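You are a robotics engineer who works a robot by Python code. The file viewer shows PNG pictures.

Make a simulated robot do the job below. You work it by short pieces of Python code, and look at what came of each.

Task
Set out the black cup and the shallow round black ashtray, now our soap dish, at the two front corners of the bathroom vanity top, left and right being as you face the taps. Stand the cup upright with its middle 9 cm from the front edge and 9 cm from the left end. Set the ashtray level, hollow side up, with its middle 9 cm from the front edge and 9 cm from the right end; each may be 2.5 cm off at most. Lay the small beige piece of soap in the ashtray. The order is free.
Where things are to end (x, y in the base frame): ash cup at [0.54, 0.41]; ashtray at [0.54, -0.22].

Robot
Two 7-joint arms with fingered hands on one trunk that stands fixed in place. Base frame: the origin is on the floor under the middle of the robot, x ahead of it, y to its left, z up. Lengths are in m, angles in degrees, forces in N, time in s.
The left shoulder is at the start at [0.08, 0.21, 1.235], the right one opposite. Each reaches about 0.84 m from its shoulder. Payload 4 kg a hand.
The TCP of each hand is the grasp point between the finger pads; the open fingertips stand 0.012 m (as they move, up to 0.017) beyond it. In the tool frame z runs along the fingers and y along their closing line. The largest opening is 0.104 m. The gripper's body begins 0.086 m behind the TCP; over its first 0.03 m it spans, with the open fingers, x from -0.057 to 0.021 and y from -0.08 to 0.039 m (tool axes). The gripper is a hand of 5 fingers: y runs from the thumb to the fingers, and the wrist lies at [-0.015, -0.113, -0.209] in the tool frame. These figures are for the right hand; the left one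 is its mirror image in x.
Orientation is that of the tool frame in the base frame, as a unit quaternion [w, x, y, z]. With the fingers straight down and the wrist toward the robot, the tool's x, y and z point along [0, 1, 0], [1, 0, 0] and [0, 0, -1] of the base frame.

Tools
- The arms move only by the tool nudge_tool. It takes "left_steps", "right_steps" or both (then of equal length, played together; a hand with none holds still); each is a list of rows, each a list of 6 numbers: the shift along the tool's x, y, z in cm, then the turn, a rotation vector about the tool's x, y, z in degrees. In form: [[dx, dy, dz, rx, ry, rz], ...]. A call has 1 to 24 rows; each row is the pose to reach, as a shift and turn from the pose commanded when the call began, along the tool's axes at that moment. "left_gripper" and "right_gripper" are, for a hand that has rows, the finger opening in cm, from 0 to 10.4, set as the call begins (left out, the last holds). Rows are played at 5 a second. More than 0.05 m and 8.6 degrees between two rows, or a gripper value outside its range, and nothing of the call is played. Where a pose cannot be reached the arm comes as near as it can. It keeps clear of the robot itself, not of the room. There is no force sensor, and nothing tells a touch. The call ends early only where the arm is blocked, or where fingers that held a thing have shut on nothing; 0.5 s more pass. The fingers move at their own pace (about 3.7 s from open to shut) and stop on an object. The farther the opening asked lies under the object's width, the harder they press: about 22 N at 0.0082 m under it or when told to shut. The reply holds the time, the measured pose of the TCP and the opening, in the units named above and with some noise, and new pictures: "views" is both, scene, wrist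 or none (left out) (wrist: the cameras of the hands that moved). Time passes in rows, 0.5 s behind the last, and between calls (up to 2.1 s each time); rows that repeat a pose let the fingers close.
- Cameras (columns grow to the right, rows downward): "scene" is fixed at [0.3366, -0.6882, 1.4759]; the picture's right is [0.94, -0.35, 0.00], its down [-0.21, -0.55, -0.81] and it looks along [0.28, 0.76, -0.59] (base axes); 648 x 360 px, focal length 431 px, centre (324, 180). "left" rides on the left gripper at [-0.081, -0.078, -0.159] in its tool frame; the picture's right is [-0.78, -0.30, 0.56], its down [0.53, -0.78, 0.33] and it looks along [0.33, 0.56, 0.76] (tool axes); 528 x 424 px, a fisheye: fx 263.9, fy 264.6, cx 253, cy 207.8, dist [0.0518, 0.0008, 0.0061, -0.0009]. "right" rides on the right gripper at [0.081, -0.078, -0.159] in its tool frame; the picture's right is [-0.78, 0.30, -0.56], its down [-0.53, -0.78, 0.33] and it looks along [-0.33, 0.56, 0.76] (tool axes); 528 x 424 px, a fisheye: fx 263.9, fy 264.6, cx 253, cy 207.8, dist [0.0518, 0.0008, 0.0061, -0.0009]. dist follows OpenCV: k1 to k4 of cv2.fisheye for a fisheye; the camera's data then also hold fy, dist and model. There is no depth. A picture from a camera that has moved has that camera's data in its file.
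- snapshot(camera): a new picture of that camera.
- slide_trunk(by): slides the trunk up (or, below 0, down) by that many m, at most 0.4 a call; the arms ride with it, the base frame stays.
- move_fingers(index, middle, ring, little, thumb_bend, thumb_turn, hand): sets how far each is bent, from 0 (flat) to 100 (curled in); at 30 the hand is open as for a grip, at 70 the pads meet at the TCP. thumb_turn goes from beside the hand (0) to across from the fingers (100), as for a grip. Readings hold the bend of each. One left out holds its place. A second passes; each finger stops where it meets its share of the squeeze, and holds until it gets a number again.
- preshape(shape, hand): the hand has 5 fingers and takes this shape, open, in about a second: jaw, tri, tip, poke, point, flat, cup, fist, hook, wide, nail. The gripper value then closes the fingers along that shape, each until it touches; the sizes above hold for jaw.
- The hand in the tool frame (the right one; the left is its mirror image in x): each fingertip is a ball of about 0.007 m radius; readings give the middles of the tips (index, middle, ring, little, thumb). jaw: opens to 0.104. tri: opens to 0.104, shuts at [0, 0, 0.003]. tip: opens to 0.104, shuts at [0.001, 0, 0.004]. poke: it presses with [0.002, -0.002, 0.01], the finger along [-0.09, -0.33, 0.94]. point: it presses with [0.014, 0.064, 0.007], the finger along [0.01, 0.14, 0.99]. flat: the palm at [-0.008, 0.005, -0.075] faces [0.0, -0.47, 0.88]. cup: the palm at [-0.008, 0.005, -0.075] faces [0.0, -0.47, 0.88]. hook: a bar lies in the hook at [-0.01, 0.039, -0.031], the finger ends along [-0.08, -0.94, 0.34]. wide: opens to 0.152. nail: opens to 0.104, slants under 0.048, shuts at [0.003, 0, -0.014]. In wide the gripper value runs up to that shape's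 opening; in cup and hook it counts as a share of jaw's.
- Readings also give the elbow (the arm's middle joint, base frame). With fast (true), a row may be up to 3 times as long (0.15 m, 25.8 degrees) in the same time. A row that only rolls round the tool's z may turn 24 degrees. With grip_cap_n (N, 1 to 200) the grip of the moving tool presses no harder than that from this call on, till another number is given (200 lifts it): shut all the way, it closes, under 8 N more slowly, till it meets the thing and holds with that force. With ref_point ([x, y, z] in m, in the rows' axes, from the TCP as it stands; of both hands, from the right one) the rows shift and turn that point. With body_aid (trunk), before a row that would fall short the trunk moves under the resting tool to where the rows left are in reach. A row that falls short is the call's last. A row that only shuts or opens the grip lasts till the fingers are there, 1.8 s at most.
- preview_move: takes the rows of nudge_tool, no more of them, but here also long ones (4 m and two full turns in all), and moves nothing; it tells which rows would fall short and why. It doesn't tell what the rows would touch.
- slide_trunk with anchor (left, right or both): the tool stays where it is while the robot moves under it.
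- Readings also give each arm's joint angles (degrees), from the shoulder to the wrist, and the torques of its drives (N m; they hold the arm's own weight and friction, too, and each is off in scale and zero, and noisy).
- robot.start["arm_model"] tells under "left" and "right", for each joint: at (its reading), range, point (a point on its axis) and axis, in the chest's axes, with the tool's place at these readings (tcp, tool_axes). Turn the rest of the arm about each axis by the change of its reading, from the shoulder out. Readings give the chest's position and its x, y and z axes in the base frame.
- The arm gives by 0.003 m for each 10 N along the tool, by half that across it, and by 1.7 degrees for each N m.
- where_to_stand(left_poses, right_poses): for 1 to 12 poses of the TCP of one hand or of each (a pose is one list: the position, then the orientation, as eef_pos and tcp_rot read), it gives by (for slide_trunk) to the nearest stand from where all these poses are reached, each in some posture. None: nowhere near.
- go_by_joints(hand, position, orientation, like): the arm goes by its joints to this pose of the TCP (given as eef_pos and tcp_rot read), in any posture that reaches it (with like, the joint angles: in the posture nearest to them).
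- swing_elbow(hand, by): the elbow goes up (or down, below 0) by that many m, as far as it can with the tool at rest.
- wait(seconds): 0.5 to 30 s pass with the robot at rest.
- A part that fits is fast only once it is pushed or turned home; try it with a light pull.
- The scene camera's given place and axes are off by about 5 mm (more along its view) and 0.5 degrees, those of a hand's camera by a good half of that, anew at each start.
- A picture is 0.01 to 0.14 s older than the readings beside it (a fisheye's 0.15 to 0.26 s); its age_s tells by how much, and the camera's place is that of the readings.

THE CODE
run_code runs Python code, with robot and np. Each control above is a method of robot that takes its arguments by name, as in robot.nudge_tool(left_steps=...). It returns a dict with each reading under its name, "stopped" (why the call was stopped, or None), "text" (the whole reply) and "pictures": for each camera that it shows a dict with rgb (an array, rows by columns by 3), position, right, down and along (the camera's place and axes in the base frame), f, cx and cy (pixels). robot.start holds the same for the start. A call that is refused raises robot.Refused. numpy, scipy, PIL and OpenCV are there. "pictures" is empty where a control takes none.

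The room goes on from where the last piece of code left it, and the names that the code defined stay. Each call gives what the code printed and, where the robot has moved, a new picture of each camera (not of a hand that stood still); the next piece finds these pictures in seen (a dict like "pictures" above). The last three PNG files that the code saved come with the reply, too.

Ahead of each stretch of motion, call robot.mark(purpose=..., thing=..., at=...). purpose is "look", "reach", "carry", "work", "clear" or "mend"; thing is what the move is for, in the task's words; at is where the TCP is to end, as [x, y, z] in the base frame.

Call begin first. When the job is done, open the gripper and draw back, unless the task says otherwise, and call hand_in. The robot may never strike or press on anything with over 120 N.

Request:
begin()

```text
The code runs in /workdir/runs/start0.
clock: 0.0
left_eef_pos: [0.5449, 0.2326, 1.1356]
left_tcp_rot: [-0.001, 0.707, 0.707, 0.0]
left_grip_width: 0.1035
left_shape: jaw
left_bend: [30.0, 30.0, 30.0, 30.0, 30.0, 97.0]
left_fingertips: [[-0.0057, 0.0581, 0.0036], [0.0111, 0.0594, 0.0039], [0.0279, 0.0602, 0.0003], [0.0434, 0.0567, -0.0191], [-0.0002, -0.0593, 0.0022]]
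left_joint angles: [22.3, 61.5, -20.9, 97.2, 24.1, -115.5, 12.9]
left_joint torques: [-0.18, 11.04, 2.19, 3.3, -0.04, 0.68, 0.06]
left_elbow: [0.3137, 0.3148, 1.0758]
right_eef_pos: [0.5002, -0.3182, 1.1692]
right_tcp_rot: [-0.001, 0.707, 0.707, -0.001]
right_grip_width: 0.1037
right_shape: jaw
right_bend: [30.0, 30.0, 30.0, 30.0, 30.0, 97.0]
right_fingertips: [[0.0065, 0.0582, 0.0028], [-0.0116, 0.0594, 0.0036], [-0.0283, 0.0593, 0.0009], [-0.0433, 0.0566, -0.0189], [-0.0005, -0.0592, 0.0022]]
right_joint angles: [45.6, 69.5, -28.5, 99.6, 47.4, -115.5, 14.4]
right_joint torques: [0.8, 14.22, 1.61, 2.24, -0.06, 0.72, -0.04]
right_elbow: [0.2679, -0.4146, 1.1159]
trunk travel left (down, up): [-0.61, 0.23]
chest position: [0.0041, -0.0009, 1.2358]
chest axes: [[1.0, 0.0, -0.0029], [0.0, 1.0, 0.0004], [0.0029, -0.0004, 1.0]]
at 0 s; pictures: scene, right, left
```

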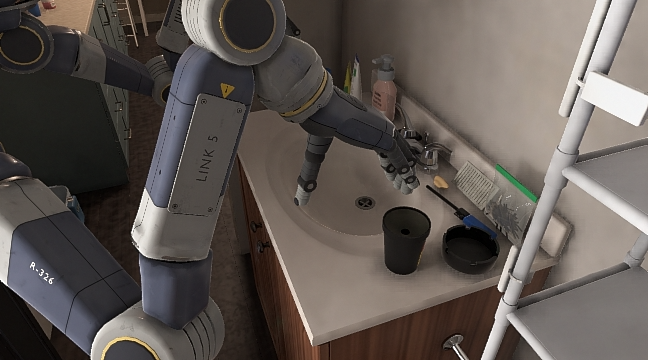

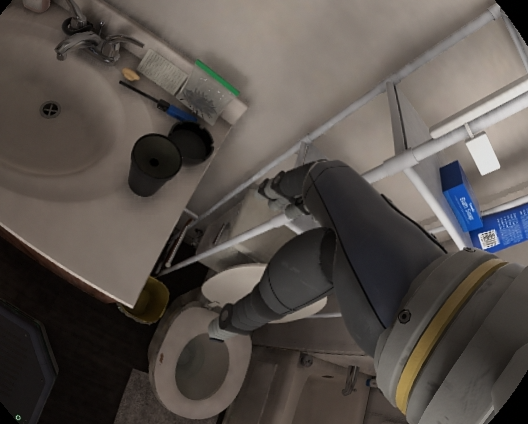

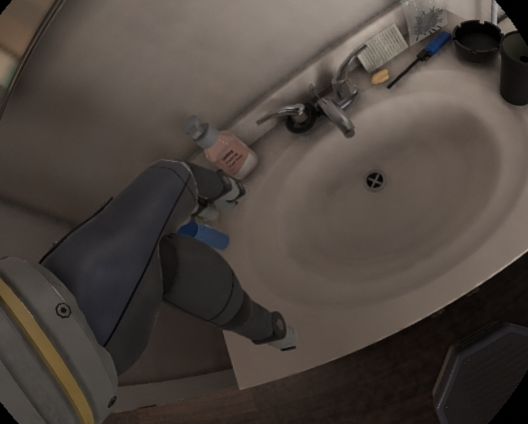

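```python
import cv2, json
from PIL import Image
S=robot.start
print(S.keys())
for k,p in S['pictures'].items():
    print(k,{a:b for a,b in p.items() if a!='rgb'})
print(json.dumps(S['arm_model'],default=lambda o:o.tolist())[:4000])
def save(p,name,box=None,s=3):
    im=p['rgb'] if isinstance(p,dict) else p
    if box: im=im[box[1]:box[3],box[0]:box[2]]
    im=cv2.resize(im,None,fx=s,fy=s,interpolation=cv2.INTER_CUBIC)
    Image.fromarray(im).save(name)
P0=S['pictures']
save(P0['scene'],'a.png',(280,100,600,360),4)
save(P0['right'],'b.png',(0,0,270,320),4)
save(P0['left'],'c.png',None,2)
```

```text
dict_keys(['stopped', 'text', 'clock', 'left_eef_pos', 'left_tcp_rot', 'left_grip_width', 'left_shape', 'left_bend', 'left_fingertips', 'left_joint angles', 'left_joint torques', 'left_elbow', 'right_eef_pos', 'right_tcp_rot', 'right_grip_width', 'right_shape', 'right_bend', 'right_fingertips', 'right_joint angles', 'right_joint torques', 'right_elbow', 'trunk travel left (down, up)', 'chest position', 'chest axes', 'pictures', 'arm_model'])
scene {'position': array([ 0.3366, -0.6882,  1.4759]), 'right': array([ 0.937 , -0.3494,  0.    ]), 'down': array([-0.206 , -0.5524, -0.8077]), 'along': array([ 0.2823,  0.7568, -0.5896]), 'f': 430.8, 'cx': 324.0, 'cy': 180.0, 'age_s': 0.027}
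right {'position': array([ 0.4223, -0.2367,  1.3288]), 'right': array([ 0.2976, -0.7762,  0.5558]), 'down': array([-0.7775, -0.5349, -0.3307]), 'along': array([ 0.554 , -0.3337, -0.7627]), 'f': 263.9, 'cx': 253.0, 'cy': 207.8, 'fy': 264.6, 'dist': array([ 0.0518,  0.0008,  0.0061, -0.0009]), 'model': 'fisheye', 'age_s': 0.228}
left {'position': array([0.466 , 0.1495, 1.2951]), 'right': array([-0.2969, -0.7763, -0.5559]), 'down': array([-0.778 ,  0.5343, -0.3305]), 'along': array([ 0.5536,  0.3344, -0.7627]), 'f': 263.9, 'cx': 253.0, 'cy': 207.8, 'fy': 264.6, 'dist': array([ 0.0518,  0.0008,  0.0061, -0.0009]), 'model': 'fisheye', 'age_s': 0.173}
{"left": {"at": [22.31, 61.47, -20.92, 97.2, 24.12, -115.51, 12.9], "range": [[-107.0, 107.0], [-66.0, 124.0], [-147.0, 147.0], [2.0, 147.0], [-164.0, 164.0], [-115.0, 115.0], [-172.0, 172.0]], "point": [[0.0762, 0.2105, 0.0702], [0.0764, 0.2105, 0.0002], [0.1497, 0.2405, -0.0425], [0.3098, 0.3137, -0.1588], [0.3344, 0.2882, -0.0674], [0.4241, 0.2471, 0.1112], [0.4665, 0.2471, 0.0554]], "axis": [[-0.0029, 0.0004, 1.0], [0.3796, -0.9251, 0.0014], [-0.8141, -0.3333, 0.4755], [0.1978, -0.929, -0.3127], [-0.4396, 0.2011, -0.8754], [-0.1776, -0.9748, -0.1348], [-0.6053, 0.0002, 0.796]], "slides": [false, false, false, false, false, false, false], "tcp": [0.5385, 0.2321, -0.0976], "tool_axes": [[-0.0001, 1.0, -0.0004], [1.0, 0.0001, 0.0044], [0.0044, -0.0004, -1.0]]}, "right": {"at": [45.64, 69.51, -28.48, 99.63, 47.42, -115.46, 14.35], "range": [[-107.0, 107.0], [-66.0, 124.0], [-147.0, 147.0], [2.0, 147.0], [-164.0, 164.0], [-115.0, 115.0], [-172.0, 172.0]], "point": [[0.0762, -0.2095, 0.0704], [0.0764, -0.2095, 0.0004], [0.1355, -0.2698, -0.0309], [0.2622, -0.4128, -0.1204], [0.2892, -0.3784, -0.0327], [0.3782, -0.3327, 0.1451], [0.4205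, -0.3327, 0.0894]], "axis": [[0.0029, -0.0004, -1.0], [-0.7149, -0.6992, -0.0018], [0.656, -0.6699, -0.3478], [-0.5131, -0.7337, 0.4454], [0.436, 0.2242, 0.8716], [0.1972, -0.9687, 0.1506], [0.6053, -0.0005, -0.796]], "slides": [false, false, false, false, false, false, false], "tcp": [0.4926, -0.3178, -0.0636], "tool_axes": [[0.0001, 1.0, -0.0006], [1.0, -0.0001, 0.0044], [0.0044, -0.0006, -1.0]]}}
at 0 s; pictures: a.png, b.png, c.png
```

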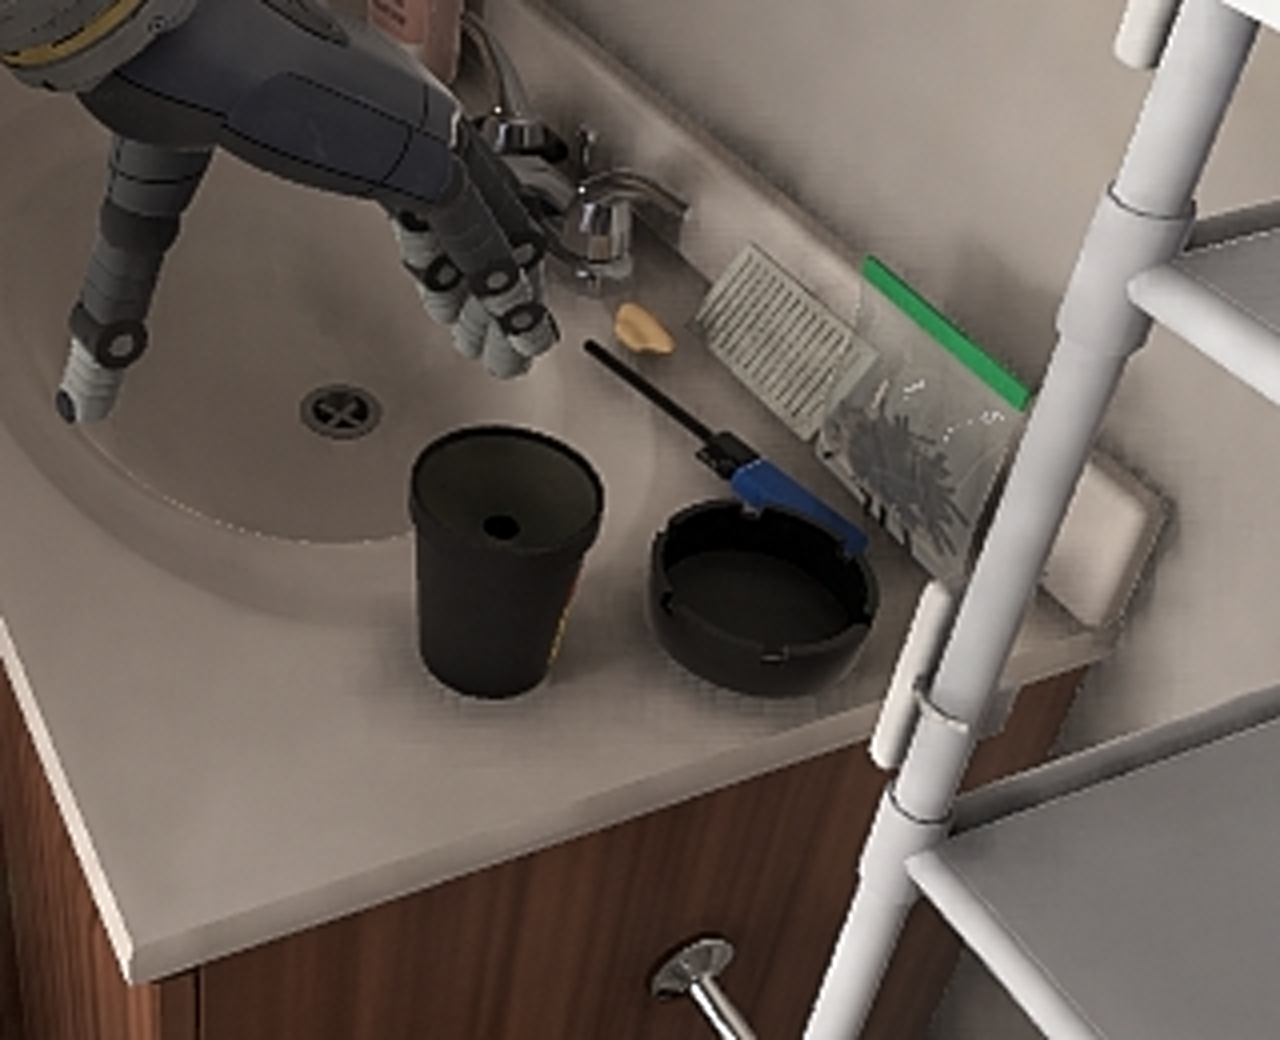

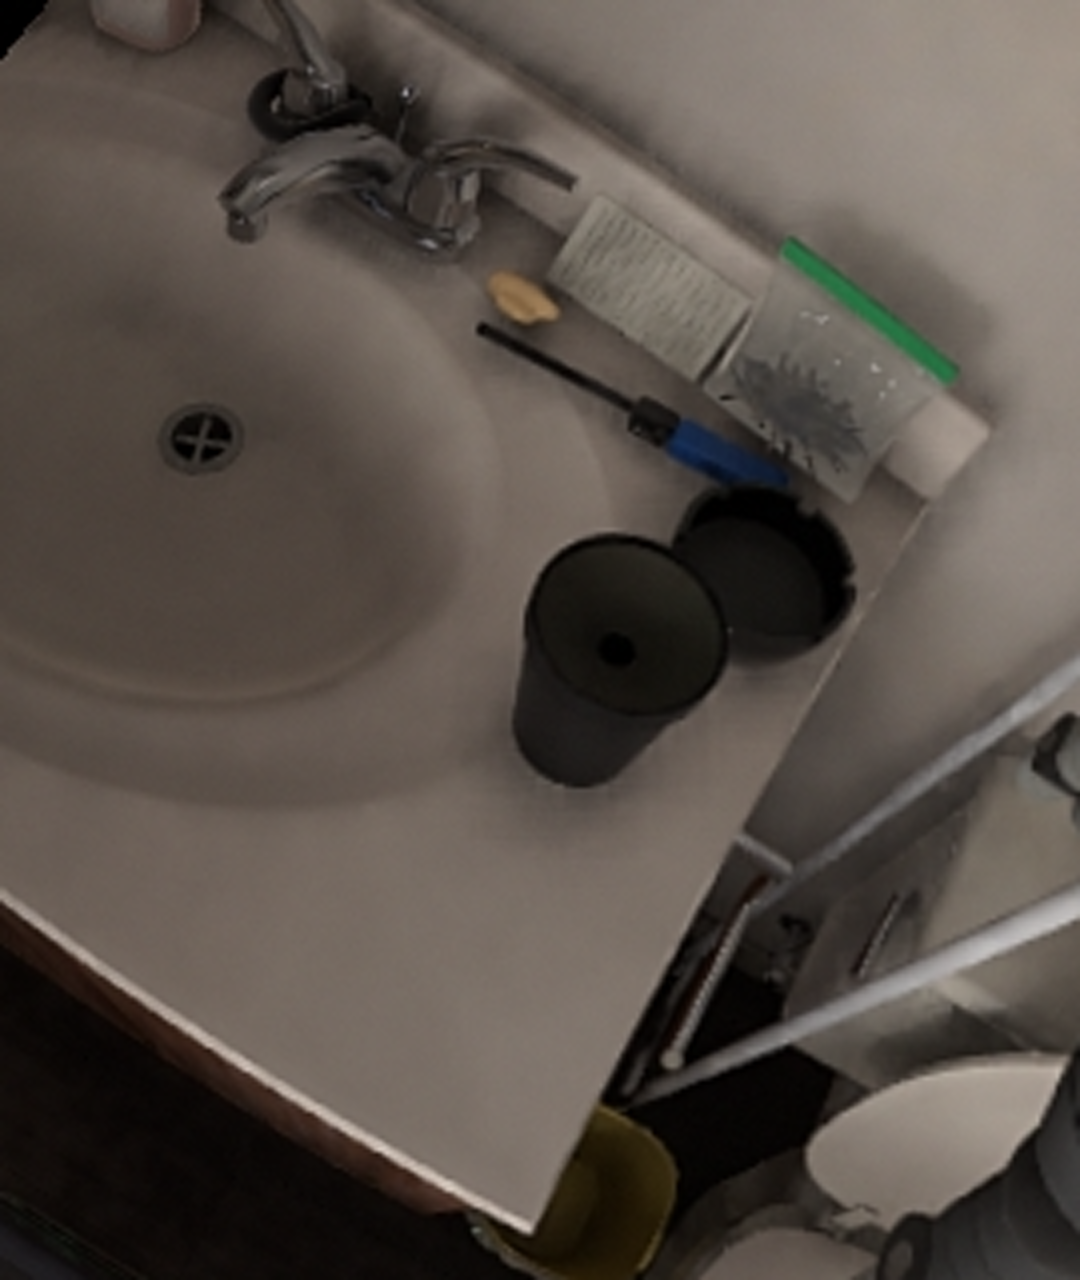

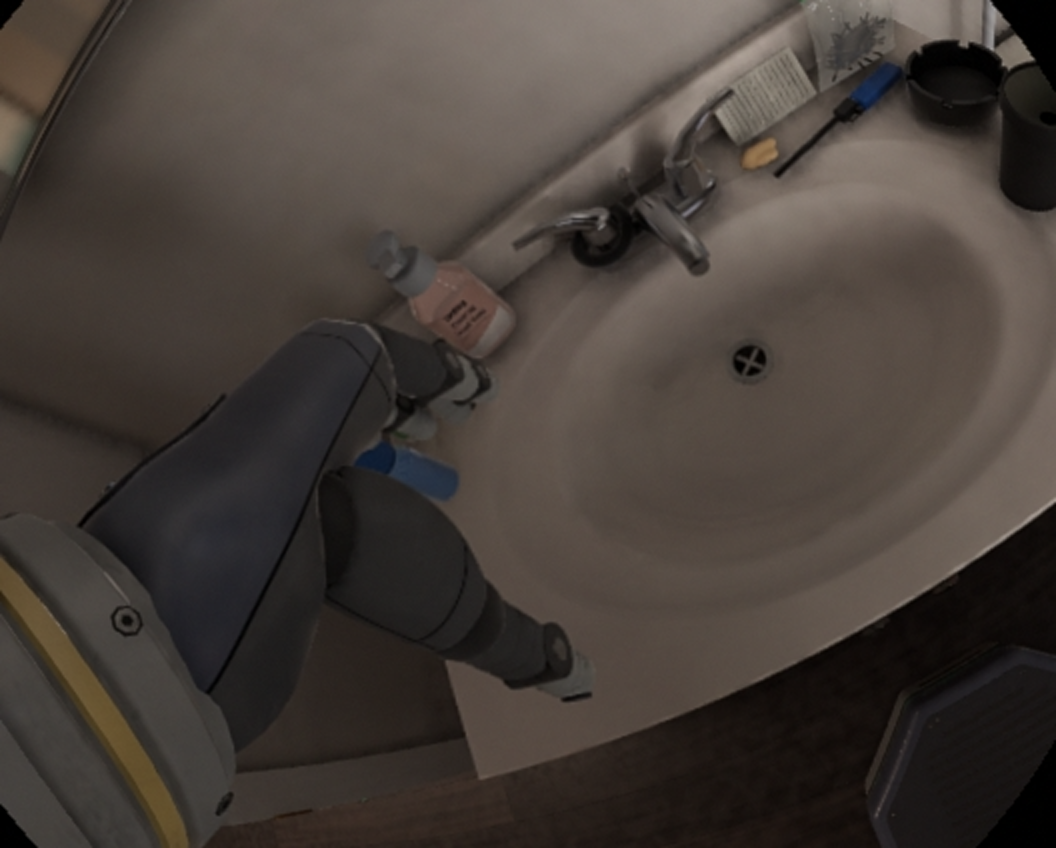

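```python
from scipy.spatial.transform import Rotation as Rot
from scipy.optimize import least_squares
np.set_printoptions(precision=4,suppress=True,linewidth=150)
def ray(p,u,v):
    if p.get('model')=='fisheye':
        x=(u-p['cx'])/p['f']; y=(v-p['cy'])/p['fy']; td=np.hypot(x,y); t=td; k=p['dist']
        for i in range(20):
            t=td/(1+k[0]*t**2+k[1]*t**4+k[2]*t**6+k[3]*t**8)
        d=np.array([x/td*np.sin(t),y/td*np.sin(t),np.cos(t)])
    else:
        d=np.array([(u-p['cx'])/p['f'],(v-p['cy'])/p['f'],1])
    d=d[0]*np.array(p['right'])+d[1]*np.array(p['down'])+d[2]*np.array(p['along'])
    return np.array(p['position']),d/np.linalg.norm(d)
def proj(p,X):
    X=np.atleast_2d(X)-np.array(p['position'])
    x=X@p['right'];y=X@p['down'];z=X@p['along']
    if p.get('model')=='fisheye':
        r=np.hypot(x,y);t=np.arctan2(r,z);k=p['dist']
        td=t*(1+k[0]*t**2+k[1]*t**4+k[2]*t**6+k[3]*t**8)
        return np.c_[p['cx']+p['f']*td*x/r,p['cy']+p['fy']*td*y/r]
    return np.c_[p['cx']+p['f']*x/z,p['cy']+p['f']*y/z]
def tri(obs):
    A=np.zeros((3,3));b=np.zeros(3)
    for p,u,v in obs:
        o,d=ray(p,u,v);M=np.eye(3)-np.outer(d,d);A+=M;b+=M@o
    X=np.linalg.solve(A,b)
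    return X,[np.round(proj(p,X)[0]-[u,v],1) for p,u,v in obs]
def onz(p,u,v,z):
    o,d=ray(p,u,v);return o+d*(z-o[2])/d[2]
sc,ri,le=P0['scene'],P0['right'],P0['left']
A=lambda x,y:(sc,280+(x+.5)/4-.5,100+(y+.5)/4-.5)
B=lambda x,y:(ri,(x+.5)/4-.5,(y+.5)/4-.5)
C=lambda x,y:(le,(x+.5)/2-.5,(y+.5)/2-.5)
for n,o in dict(drain=[A(341,410),B(201,438),C(750,361)],corner=[A(135,950),B(533,1229)],soap=[A(643,330),B(521,298),C(760,154)],
  ltip=[A(590,346),B(481,328),C(778,174)],cuphole=[A(501,526),B(617,649)],cuptop=[A(507,487),B(627,624)],
  gl=[A(868,259),B(788,240)],card=[A(751,244),B(600,194),C(789,47)],cardbl=[A(694,322),B(549,279),C(738,146)],cardbr=[A(812,441),B(699,380),C(817,93)],
  handle=[A(688,210),B(574,183),C(731,93)],backcorner=[A(1108,640),B(929,503)]).items():
    print(n,*tri(o))
```

```text
drain [0.7339 0.0926 0.7656] [array([-2.7,  1.1]), array([ 1. , -0.2]), array([-1.6, -2.2])]
corner [ 0.4582 -0.3012  0.87  ] [array([-2.8,  0.6]), array([ 1.6, -2.2])]
soap [ 0.8574 -0.0367  0.887 ] [array([-2.8,  1.6]), array([ 1.8, -0.5]), array([-1.6, -1.2])]
ltip [ 0.8249 -0.0341  0.883 ] [array([-2.7,  1.3]), array([ 1.8, -0.3]), array([-1.7, -1.2])]
cuphole [ 0.6665 -0.2075  0.9471] [array([-1.8,  1.3]), array([ 1.4, -2. ])]
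cuptop [ 0.6666 -0.2063  0.9684] [array([-2.2,  1.7]), array([ 1.8, -2.6])]
gl [ 0.902  -0.1451  0.9935] [array([-1.3,  2.1]), array([ 1.1, -2. ])]
card [ 0.8522 -0.0867  0.9879] [array([-11. ,  -2.1]), array([12.3,  4.9]), array([-6.4,  1. ])]
cardbl [ 0.8952 -0.0325  0.8774] [array([-3.2,  2.5]), array([ 1.9, -1.3]), array([-1.6, -1.3])]
cardbr [ 0.8935 -0.1452  0.8787] [array([-3.1,  1.8]), array([ 1.8, -0.3]), array([-1.8, -1.2])]
handle [ 0.8738 -0.0355  0.9624] [array([-2.6,  2.2]), array([ 1.4, -0.5]), array([-1.9, -1.7])]
backcorner [ 0.9538 -0.3025  0.8585] [array([-2.4,  2.6]), array([ 1.4, -2.2])]
at 0 s; pictures: none, as the robot has not moved
```

```python
def gam(p,g=0.6):
    return (255*(p['rgb']/255.)**g).astype(np.uint8)
def avg(cam,n=6):
    ps=[robot.snapshot(camera=cam)['pictures'][cam] for i in range(n)]
    q=dict(ps[-1]); q['rgb']=np.mean([p['rgb'].astype(float) for p in ps],0).round().astype(np.uint8)
    for k in ['position','right','down','along']: q[k]=np.mean([p[k] for p in ps],0)
    return q
sc,ri,le=avg('scene',3),avg('right',3),avg('left',3)
save(gam(sc),'a.png',(370,150,530,290),8)
save(gam(ri),'b.png',(100,40,260,200),7)
save(gam(le),'c.png',(340,0,528,130),7)
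print(ri['position'],ri['along'])
```

```text
[ 0.4223 -0.2367  1.3288] [ 0.554  -0.3337 -0.7627]
at 0 s; pictures: a.png, b.png, c.png
```

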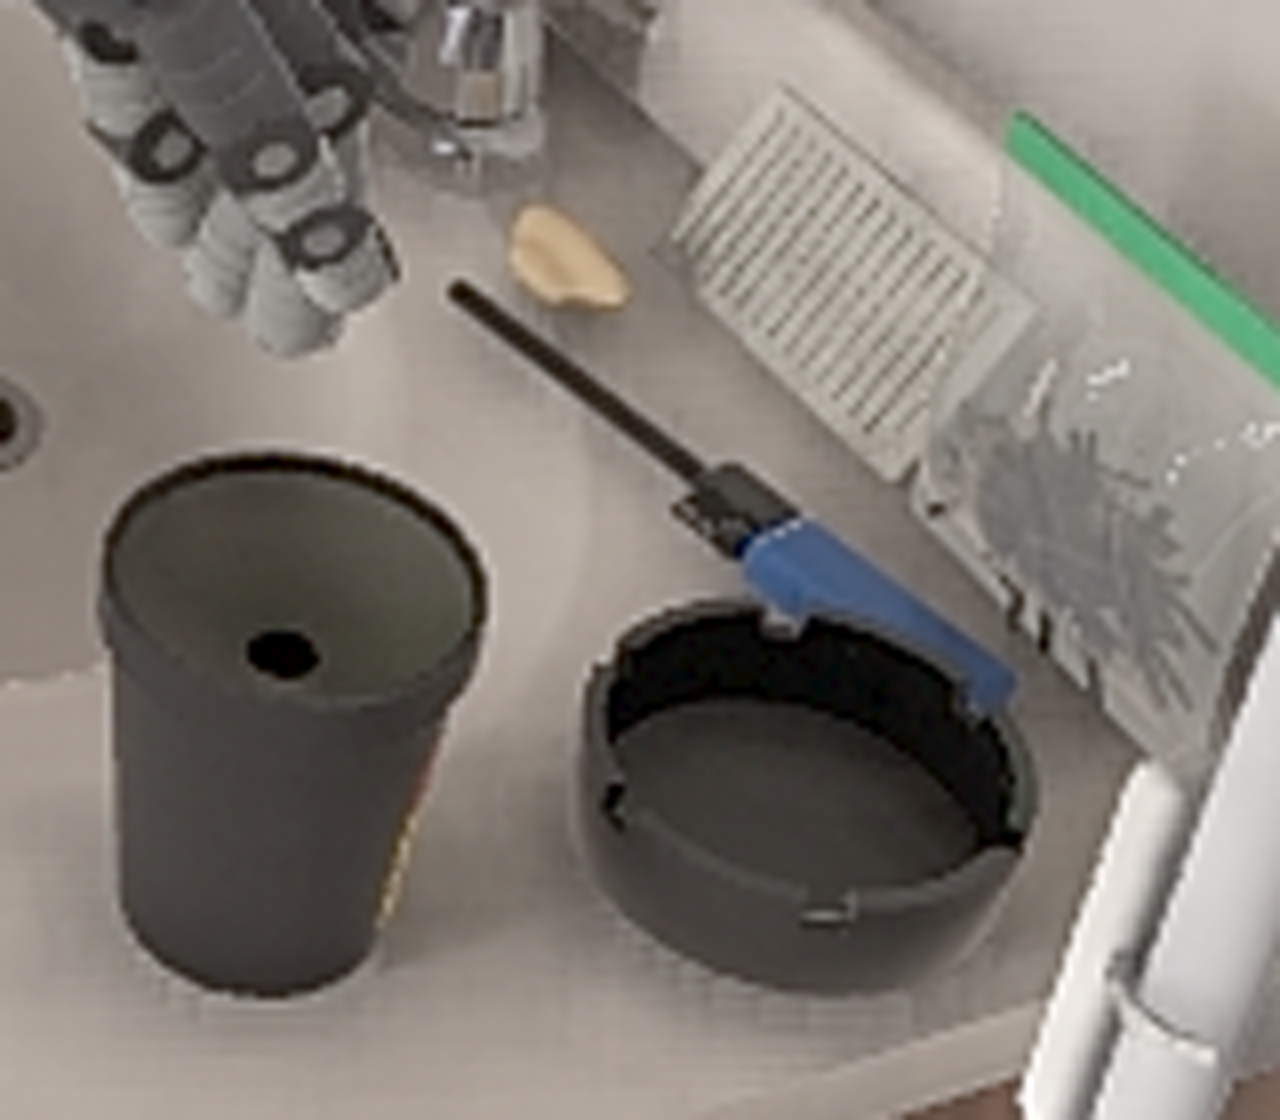

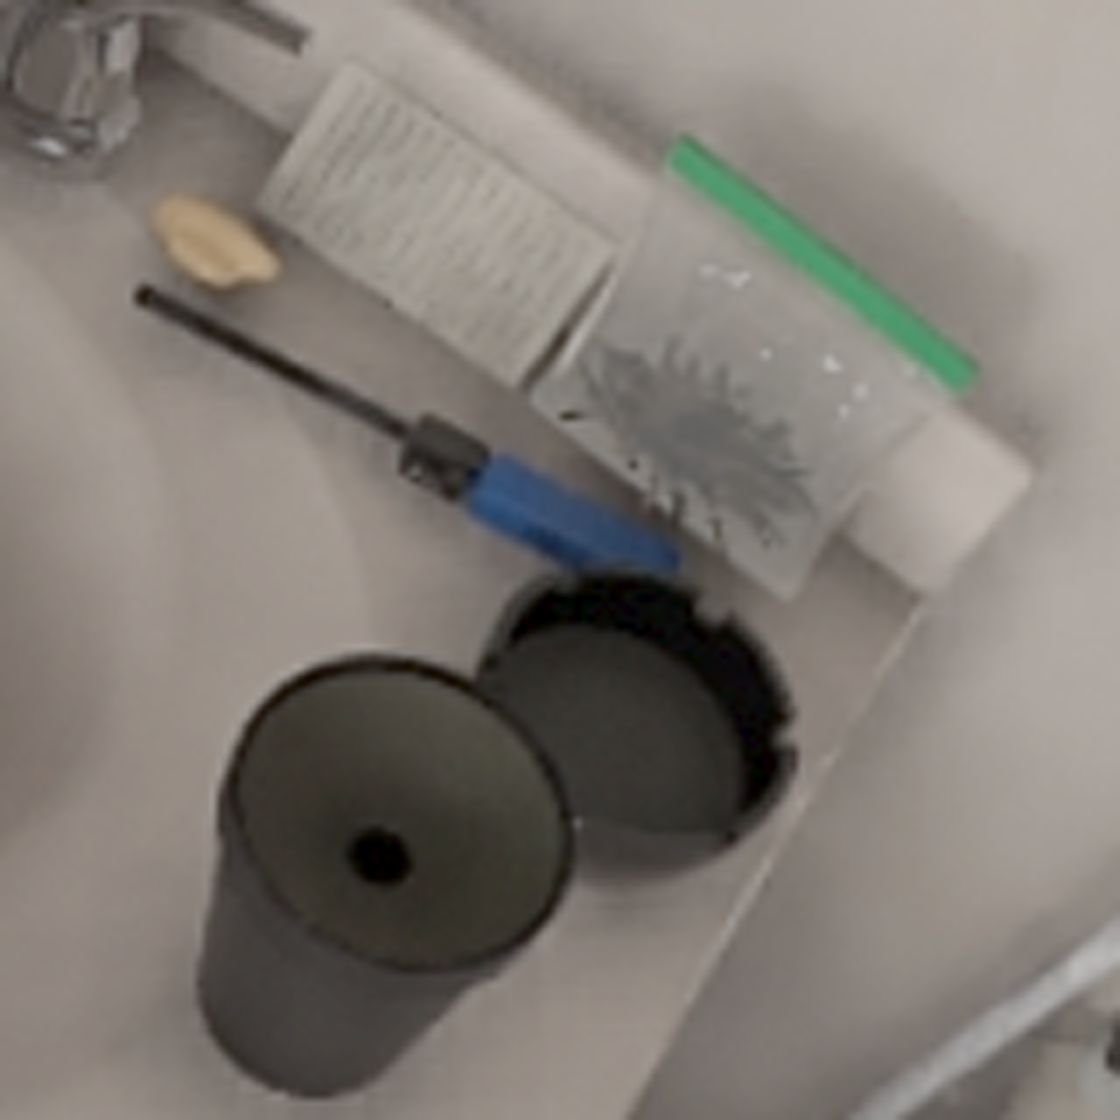

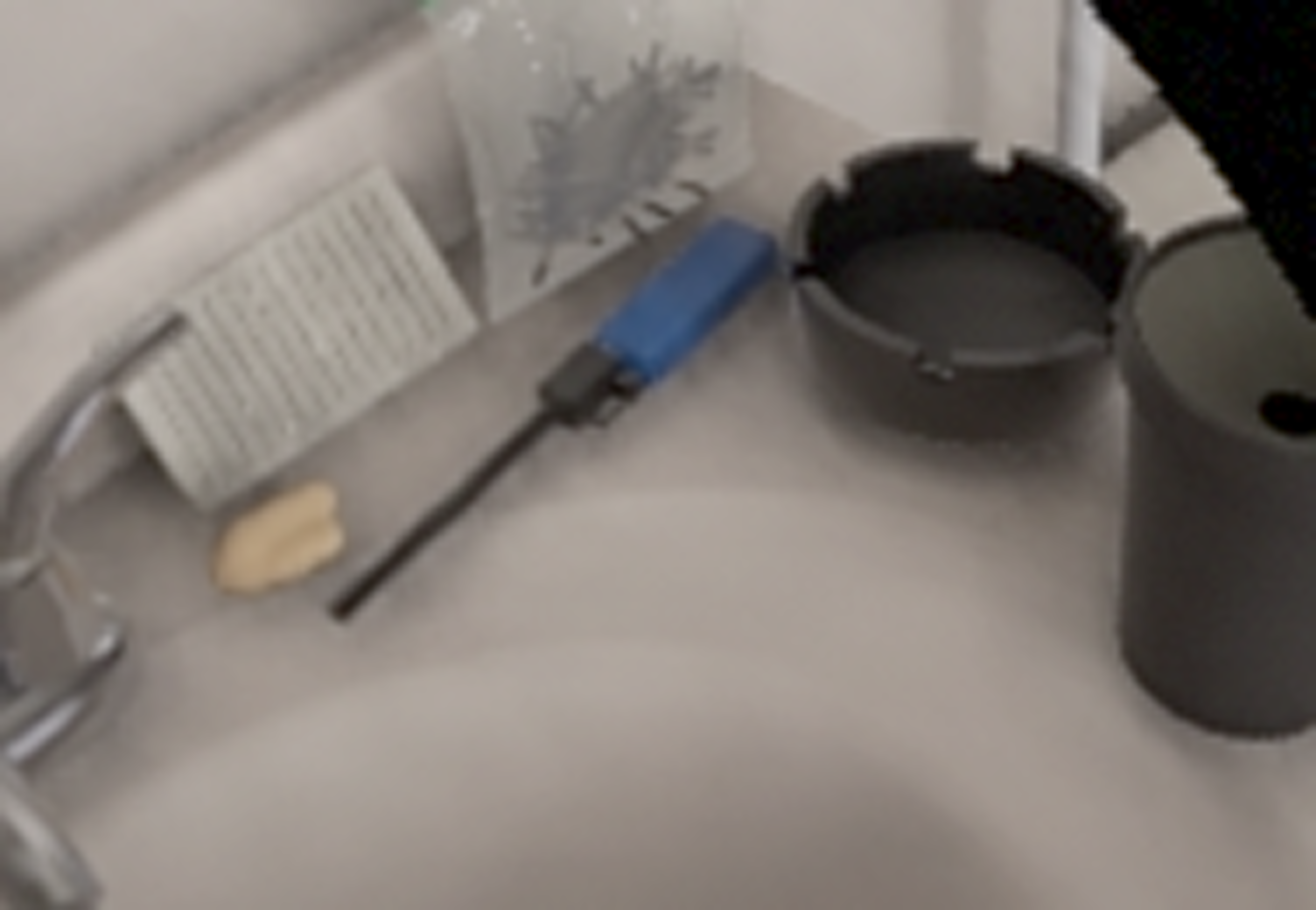

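```python
def mk(cam,x0,y0,s): return lambda x,y:(cam,x0+(x+.5)/s-.5,y0+(y+.5)/s-.5)
A=mk('s',280,100,4);B=mk('r',0,0,4);C=mk('l',0,0,2)
A2=mk('s',370,150,8);B2=mk('r',100,40,7);C2=mk('l',340,0,7)
pts=dict(drain=[A(341,410),B(201,438),C(750,361)],corner=[A(135,950),B(533,1227)],
 soap=[A2(567,258),B2(214,241),C2(279,538)],ltip=[A2(457,291),B2(142,295),C2(339,612)],
 cuphole=[A2(283,654),B2(380,856),C2(1291,414)],cardtl=[A2(783,87),B2(349,60),C2(112,392)],cardtr=[A2(1040,306),B2(617,246),C2(378,159)],
 cardbl=[A2(670,240),B2(258,208),C2(205,511)],cardbr=[A2(895,483),B2(518,384),C2(479,325)],
 handle=[A(688,210),B2(302,42),C2(182,320)],gl=[A2(1021,110),B2(685,133)],n1=[A2(968,700),B2(712,612),C2(838,180)],n2=[A2(1012,836),B2(785,738),C2(995,156)],
 lcorner=[C(480,779)])
front=[A(10,635),A(70,790),B(3,892),B(265,1070),C(700,712),C(900,606),C(1050,503)]
rightE=[A(400,864),A(700,768),A2(1000,1012),B(640,1022),B(740,832),B2(880,672),C2(820,108)]
leftE=[C(446,664),C(465,733)]
cams0={'s':sc,'r':ri,'l':le}
def adj(p,d):
    q=dict(p);R=Rot.from_rotvec(d[3:]).as_matrix()
    M=np.c_[p['right'],p['down'],p['along']]
    M2=M@R
    q['position']=p['position']+M@d[:3];q['right'],q['down'],q['along']=M2.T
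    return q
names=[n for n in pts if len(pts[n])>1]
X0=np.array([tri([(cams0[c],u,v) for c,u,v in pts[n]])[0] for n in names])
def res(x):
    cs={c:adj(cams0[c],x[6*i:6*i+6]) for i,c in enumerate('srl')}
    z,xf,yr,yl,a=x[18:23];X=x[23:].reshape(-1,3);r=[]
    for n,Xi in zip(names,X):
        for c,u,v in pts[n]: r+=list((proj(cs[c],Xi)[0]-[u,v])/0.4)
    for c,u,v in front:
        P=onz(cs[c],u,v,z); r.append((P[0]-xf-a*(P[1]-.1))/.001)
    for c,u,v in rightE:
        P=onz(cs[c],u,v,z); r.append((P[1]-yr+a*(P[0]-.45))/.001)
    for c,u,v in leftE+pts['lcorner']:
        P=onz(cs[c],u,v,z); r.append((P[1]-yl+a*(P[0]-.45))/.001)
    r+=list(x[0:3]/[.005,.005,.008])+list(x[3:6]/.0087)+list(x[6:9]/.003)+list(x[9:12]/.005)+list(x[12:15]/.003)+list(x[15:18]/.005)
    r+=[(xf-.45)/.004,(yr+.31)/.004,(yl-.5)/.004,a/.01]
    return np.array(r)
o=least_squares(res,np.r_[np.zeros(18),.87,.45,-.31,.5,0,X0.ravel()])
x=o.x;print(o.cost,x[:18].reshape(3,6),x[18:23])
cov=np.linalg.inv(o.jac.T@o.jac);print(np.sqrt(np.diag(cov))[18:32])
for n,Xi in zip(names,x[23:].reshape(-1,3)):print(n,Xi)
print(np.round(o.fun,1))
D={c:x[6*i:6*i+6] for i,c in enumerate('srl')}
cs={c:adj(cams0[c],D[c]) for c in 'srl'}
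```

```text
82.23298768661572 [[-0.0034  0.0003  0.0014 -0.0058 -0.0043  0.0045]
 [ 0.0021  0.0028 -0.002   0.0035  0.0033 -0.0052]
 [-0.0017 -0.0013  0.0039  0.0016 -0.0055  0.0051]] [ 0.871   0.4501 -0.3078  0.4979 -0.0128]
[0.0034 0.0021 0.0025 0.0034 0.0035 0.0032 0.0022 0.0045 0.0023 0.0025 0.0036 0.0035 0.0022 0.0036]
drain [0.7351 0.0965 0.7571]
corner [ 0.4536 -0.3045  0.8715]
soap [ 0.8583 -0.0344  0.8826]
ltip [ 0.8259 -0.0307  0.8772]
cuphole [ 0.6603 -0.2105  0.9478]
cardtl [ 0.9264 -0.0267  0.9158]
cardtr [ 0.9252 -0.1422  0.9241]
cardbl [ 0.8952 -0.0301  0.8735]
cardbr [ 0.8926 -0.1424  0.8744]
handle [ 0.8725 -0.0341  0.9597]
gl [ 0.8929 -0.1486  0.9978]
n1 [ 0.8314 -0.2418  0.9039]
n2 [ 0.8082 -0.2834  0.9046]
[ 0.6 -0.2  0.1 -0.4  0.5  0.7 -0.3  0.1  0.2 -0.3  0.7 -0.8  0.3 -0.3  0.8  1.1  1.4 -1.2 -0.  -0.3  1.2  1.5  0.3 -0.3 -0.6  0.9 -0.4 -0.6 -2.2
  3.3 -2.4  2.8 -4.1 -5.7  0.6 -0.8  0.7 -1.   1.2  1.7 -1.6  1.6  1.8 -2.1  0.1  0.5  1.  -1.7  0.   0.9  0.6  1.2  0.  -0.6  0.5 -0.   0.3  0.7
  0.3 -0.6 -0.3  0.7  1.2 -0.7 -0.6 -0.3  1.1  0.9 -2.   2.   1.1 -1.4 -0.9 -1.1  1.  -0.9  0.9  0.6 -1.2  0.2 -0.7  1.2 -2.3  1.   0.5 -0.  -0.3
  0.1 -0.9  0.8 -0.  -0.7  0.1  0.2 -0.7 -0.5  0.5  0.7  0.9 -0.7  0.7  0.7 -1.  -0.6 -0.4  1.3  0.3 -1.1  1.   0.   0.6 -0.5 -1.3]
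at 0 s; pictures: none, as the robot has not moved
```

```python
pts['cardtl']=pts['cardtl'][:2]
o=least_squares(res,x,loss='soft_l1');x=o.x;print(o.cost,x[:18].reshape(3,6),x[18:23])
for n,Xi in zip(names,x[23:].reshape(-1,3)):print(n,Xi)
D={c:x[6*i:6*i+6] for i,c in enumerate('srl')}
cs={c:adj(cams0[c],D[c]) for c in 'srl'}
ZT=x[18]
def circ(obs,x0,fixz=None):
    def f(q):
        z=q[2] if fixz is None else fixz
        return [np.hypot(*(onz(cs[c],u,v,z)[:2]-q[:2]))-q[3] for c,u,v in obs]
    o=least_squares(f,x0);return o.x,np.round(o.fun*1000,1)
print('cuptop',*circ([A2(105,560),A2(160,478),A2(260,452),A2(400,486),A2(487,590),A2(450,680),A2(340,708),A2(200,672),B2(380,655),B2(270,695),B2(230,790),B2(300,922),B2(440,975),B2(550,920),B2(575,820),B2(510,705),C2(1133,290),C2(1200,225),C2(1190,400),C2(1300,450)],[.66,-.21,.97,.04]))
print('cupbot',*circ([A2(125,915),A2(180,975),A2(270,997),A2(350,970),B2(205,1020),B2(250,1075),B2(320,1098),B2(370,1083),C2(1130,675),C2(1190,722),C2(1260,738)],[.66,-.21,.87,.03],ZT))
print('ashtop',*circ([A2(588,700),A2(640,625),A2(720,598),A2(860,617),A2(940,667),A2(1030,780),A2(980,885),A2(890,910),A2(720,880),A2(640,820),B2(520,595),B2(620,565),B2(760,650),B2(795,720),B2(775,800),B2(680,850),C2(790,230),C2(900,143),C2(1060,160),C2(1130,215),C2(1030,367),C2(860,345)],[.77,-.24,.91,.05]))
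print('ashbot',*circ([A2(620,895),A2(720,967),A2(840,993),A2(940,965),B2(600,882),B2(680,875),C2(880,420),C2(980,440),C2(1060,425)],[.77,-.24,.87,.05],ZT))
T=lambda *o:tri([(cs[c],u,v) for c,u,v in o])
Z=lambda o,z:onz(cs[o[0]],o[1],o[2],z)
print('soap outline')
for o in [A2(520,215),A2(545,205),A2(590,240),A2(630,290),A2(610,308),A2(555,304),A2(515,270),B2(155,212),B2(180,195),B2(230,212),B2(278,262),B2(262,281),B2(220,287),B2(175,258),C2(218,570),C2(240,520),C2(320,483),C2(343,540),C2(290,578),C2(240,592)]: print(o[0],Z(o,.88))
print('lighter')
for o in [A2(700,475),A2(730,465),A2(675,505),A2(1015,675),A2(990,705),C2(555,405),C2(722,220),C2(775,240)]: print(o[0],Z(o,.882))
save(gam(sc),'a.png',(440,0,648,360),3)
save(gam(ri),'b.png',(150,0,528,320),3)
```

```text
25.316565443030488 [[-0.0025  0.0024 -0.0013 -0.0028 -0.0059  0.0048]
 [ 0.0015  0.0032 -0.002   0.0045  0.0021 -0.0033]
 [-0.0022 -0.0012  0.0072 -0.0005 -0.0018  0.0035]] [ 0.869   0.4506 -0.3064  0.4971 -0.0116]
drain [0.734  0.0972 0.7583]
corner [ 0.4535 -0.3035  0.8687]
soap [ 0.8585 -0.033   0.8818]
ltip [ 0.8261 -0.0293  0.8765]
cuphole [ 0.6611 -0.2094  0.9463]
cardtl [ 0.9283 -0.026   0.9194]
cardtr [ 0.9264 -0.1408  0.9226]
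cardbl [ 0.8948 -0.0286  0.8725]
cardbr [ 0.8933 -0.1411  0.8732]
handle [ 0.8731 -0.0325  0.9587]
gl [ 0.8945 -0.1474  0.9969]
n1 [ 0.8327 -0.2409  0.9022]
n2 [ 0.8088 -0.2824  0.9026]
cuptop [ 0.6608 -0.2104  0.9708  0.0411] [ 0.4  0.4  0.4 -0.7 -0.3  2.1  0.8 -1.4  0.9  0.9  0.5 -0.8  0.3 -0.2 -0.4  0.3 -0.7 -1.5 -0.2 -0.8]
cupbot [ 0.6618 -0.2092  0.87    0.0312] [ 0.1  0.9  0.6 -0.6 -0.6 -0.7  0.  -0.4  0.4  0.   0.2]
ashtop [ 0.7854 -0.2411  0.9032  0.0507] [-1.4 -0.2  1.1  0.6 -2.8 -0.4  0.8  0.5  0.7 -1.4 -1.  -0.1 -1.3 -0.  -2.1 -1.1 -0.1  2.1  2.2  0.6  0.5  2.8]
ashbot [ 0.7874 -0.242   2.0573  0.0443] [ 0.6 -0.2  0.1  0.1  0.4 -0.4  0.3 -0.8  0. ]
soap outline
s [ 0.8587 -0.0081  0.88  ]
s [ 0.8683 -0.0064  0.88  ]
s [ 0.871  -0.0261  0.88  ]
s [ 0.8682 -0.0509  0.88  ]
s [ 0.8581 -0.0561  0.88  ]
s [ 0.8446 -0.0489  0.88  ]
s [ 0.8428 -0.0309  0.88  ]
r [ 0.8561 -0.0101  0.88  ]
r [ 0.869  -0.0107  0.88  ]
r [ 0.8757 -0.0271  0.88  ]
r [ 0.8693 -0.0526  0.88  ]
r [ 0.858  -0.0542  0.88  ]
r [ 0.8451 -0.0463  0.88  ]
r [ 0.8443 -0.028   0.88  ]
l [ 0.8637 -0.0132  0.88  ]
l [ 0.8754 -0.0304  0.88  ]
l [ 0.8693 -0.0568  0.88  ]
l [ 0.8453 -0.0465  0.88  ]
l [ 0.8449 -0.0261  0.88  ]
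l [ 0.8515 -0.0124  0.88  ]
lighter
s [ 0.8377 -0.1292  0.882 ]
s [ 0.8476 -0.1286  0.882 ]
s [ 0.8246 -0.1373  0.882 ]
s [ 0.8659 -0.2219  0.882 ]
s [ 0.8533 -0.2284  0.882 ]
l [ 0.8404 -0.1257  0.882 ]
l [ 0.865  -0.2216  0.882 ]
l [ 0.8462 -0.2253  0.882 ]
at 0 s; pictures: a.png, b.png
```

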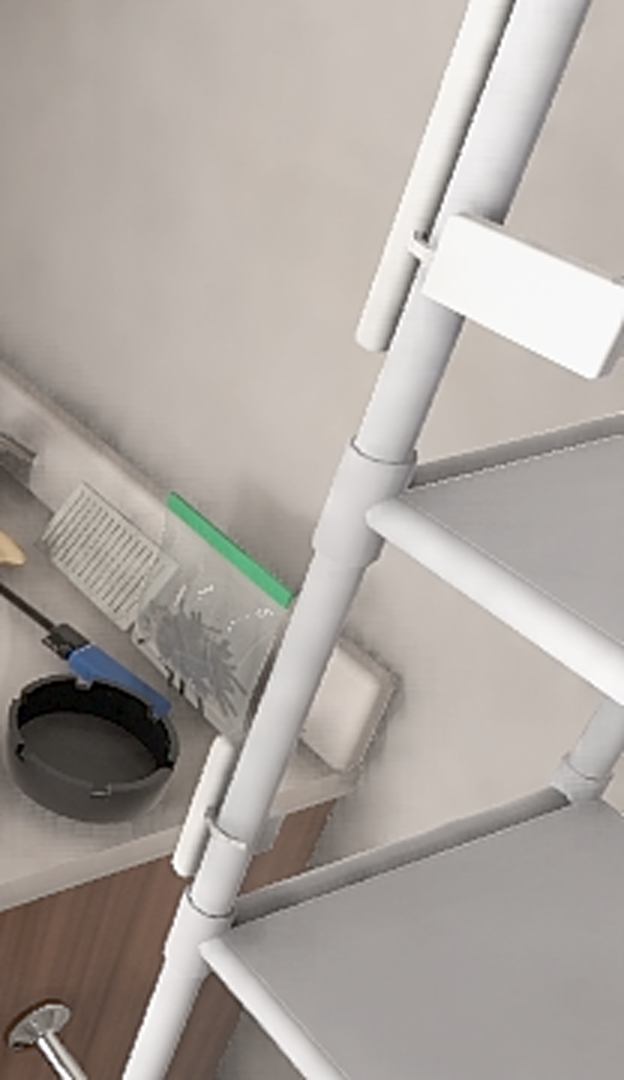

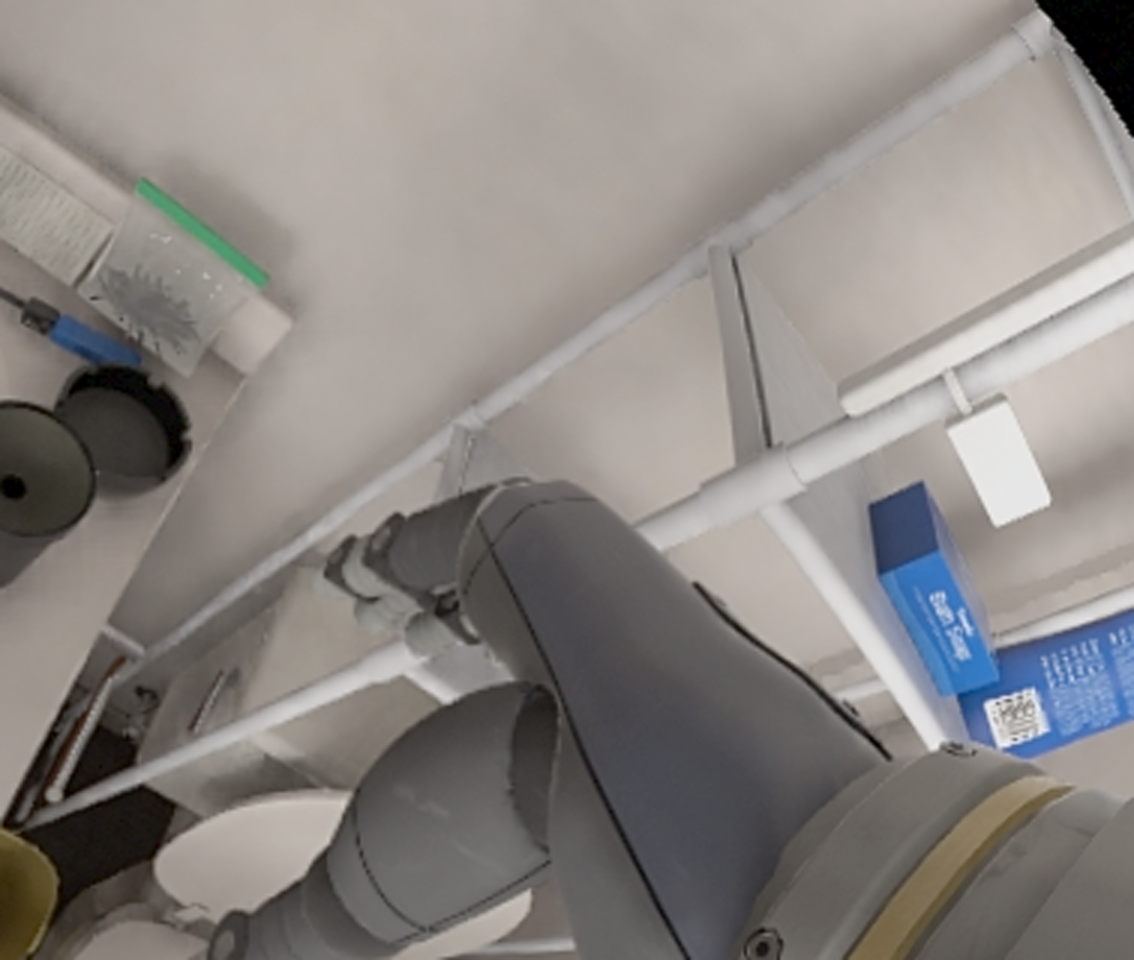

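```python
A3=mk('s',440,0,3);B3=mk('r',150,0,3)
print('pole',T(A3(383,452),B3(790,465)),T(A3(370,345),B3(845,400)),T(A3(455,215),B3(1000,397)))
print('pole low',T(A3(205,945),B3(412,672)),'rear',T(A3(580,785),B3(462,425)))
print('spout tip',T(B(240,222),C(698,265)),'spout top',T(B(345,140),C(650,203)))
print('rhandle hub top',T(A(596,185),B(443,160),C(680,160)),'base',T(A(596,275),B(440,240),C(705,195)))
print('splash top',T(A(1172,505),B(990,432)))
print('green r',T(A(1030,398),B(957,372)))
save(gam(le),'a.png',(130,90,400,424),4)
save(gam(sc),'b.png',(0,0,460,360),3)
```

```text
pole (array([ 0.6748, -0.4402,  1.2489]), [array([-0.4,  0.8]), array([ 0.4, -0.6])]) (array([ 0.6726, -0.4241,  1.281 ]), [array([ 0.1, -0.2]), array([-0.1,  0.1])]) (array([ 0.6611, -0.4448,  1.3324]), [array([-0.3,  1.2]), array([ 0.6, -0.7])])
pole low (array([ 0.6687, -0.45  ,  1.0093]), [array([-0.1,  0.1]), array([ 0. , -0.1])]) rear (array([ 0.8955, -0.4394,  1.0062]), [array([-1.8,  2.2]), array([ 1. , -1.5])])
spout tip (array([0.7662, 0.098 , 0.9074]), [array([ 0.1, -0.1]), array([0.1, 0.1])]) spout top (array([0.844 , 0.0965, 0.9241]), [array([ 0.7, -1. ]), array([0.8, 1.1])])
rhandle hub top (array([0.8669, 0.0457, 0.9294]), [array([-0.3,  0.7]), array([ 0.2, -0.8]), array([ 0. , -0.1])]) base (array([0.8703, 0.0371, 0.8692]), [array([-0.6,  0.6]), array([-0.3,  0.4]), array([-0.9, -1.2])])
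splash top (array([ 0.9509, -0.3014,  0.9381]), [array([-1.8,  2.3]), array([ 1.1, -1.8])])
green r (array([ 0.8925, -0.2606,  0.9925]), [array([ 0.2, -0.3]), array([-0.1,  0.2])])
at 0 s; pictures: a.png, b.png
```

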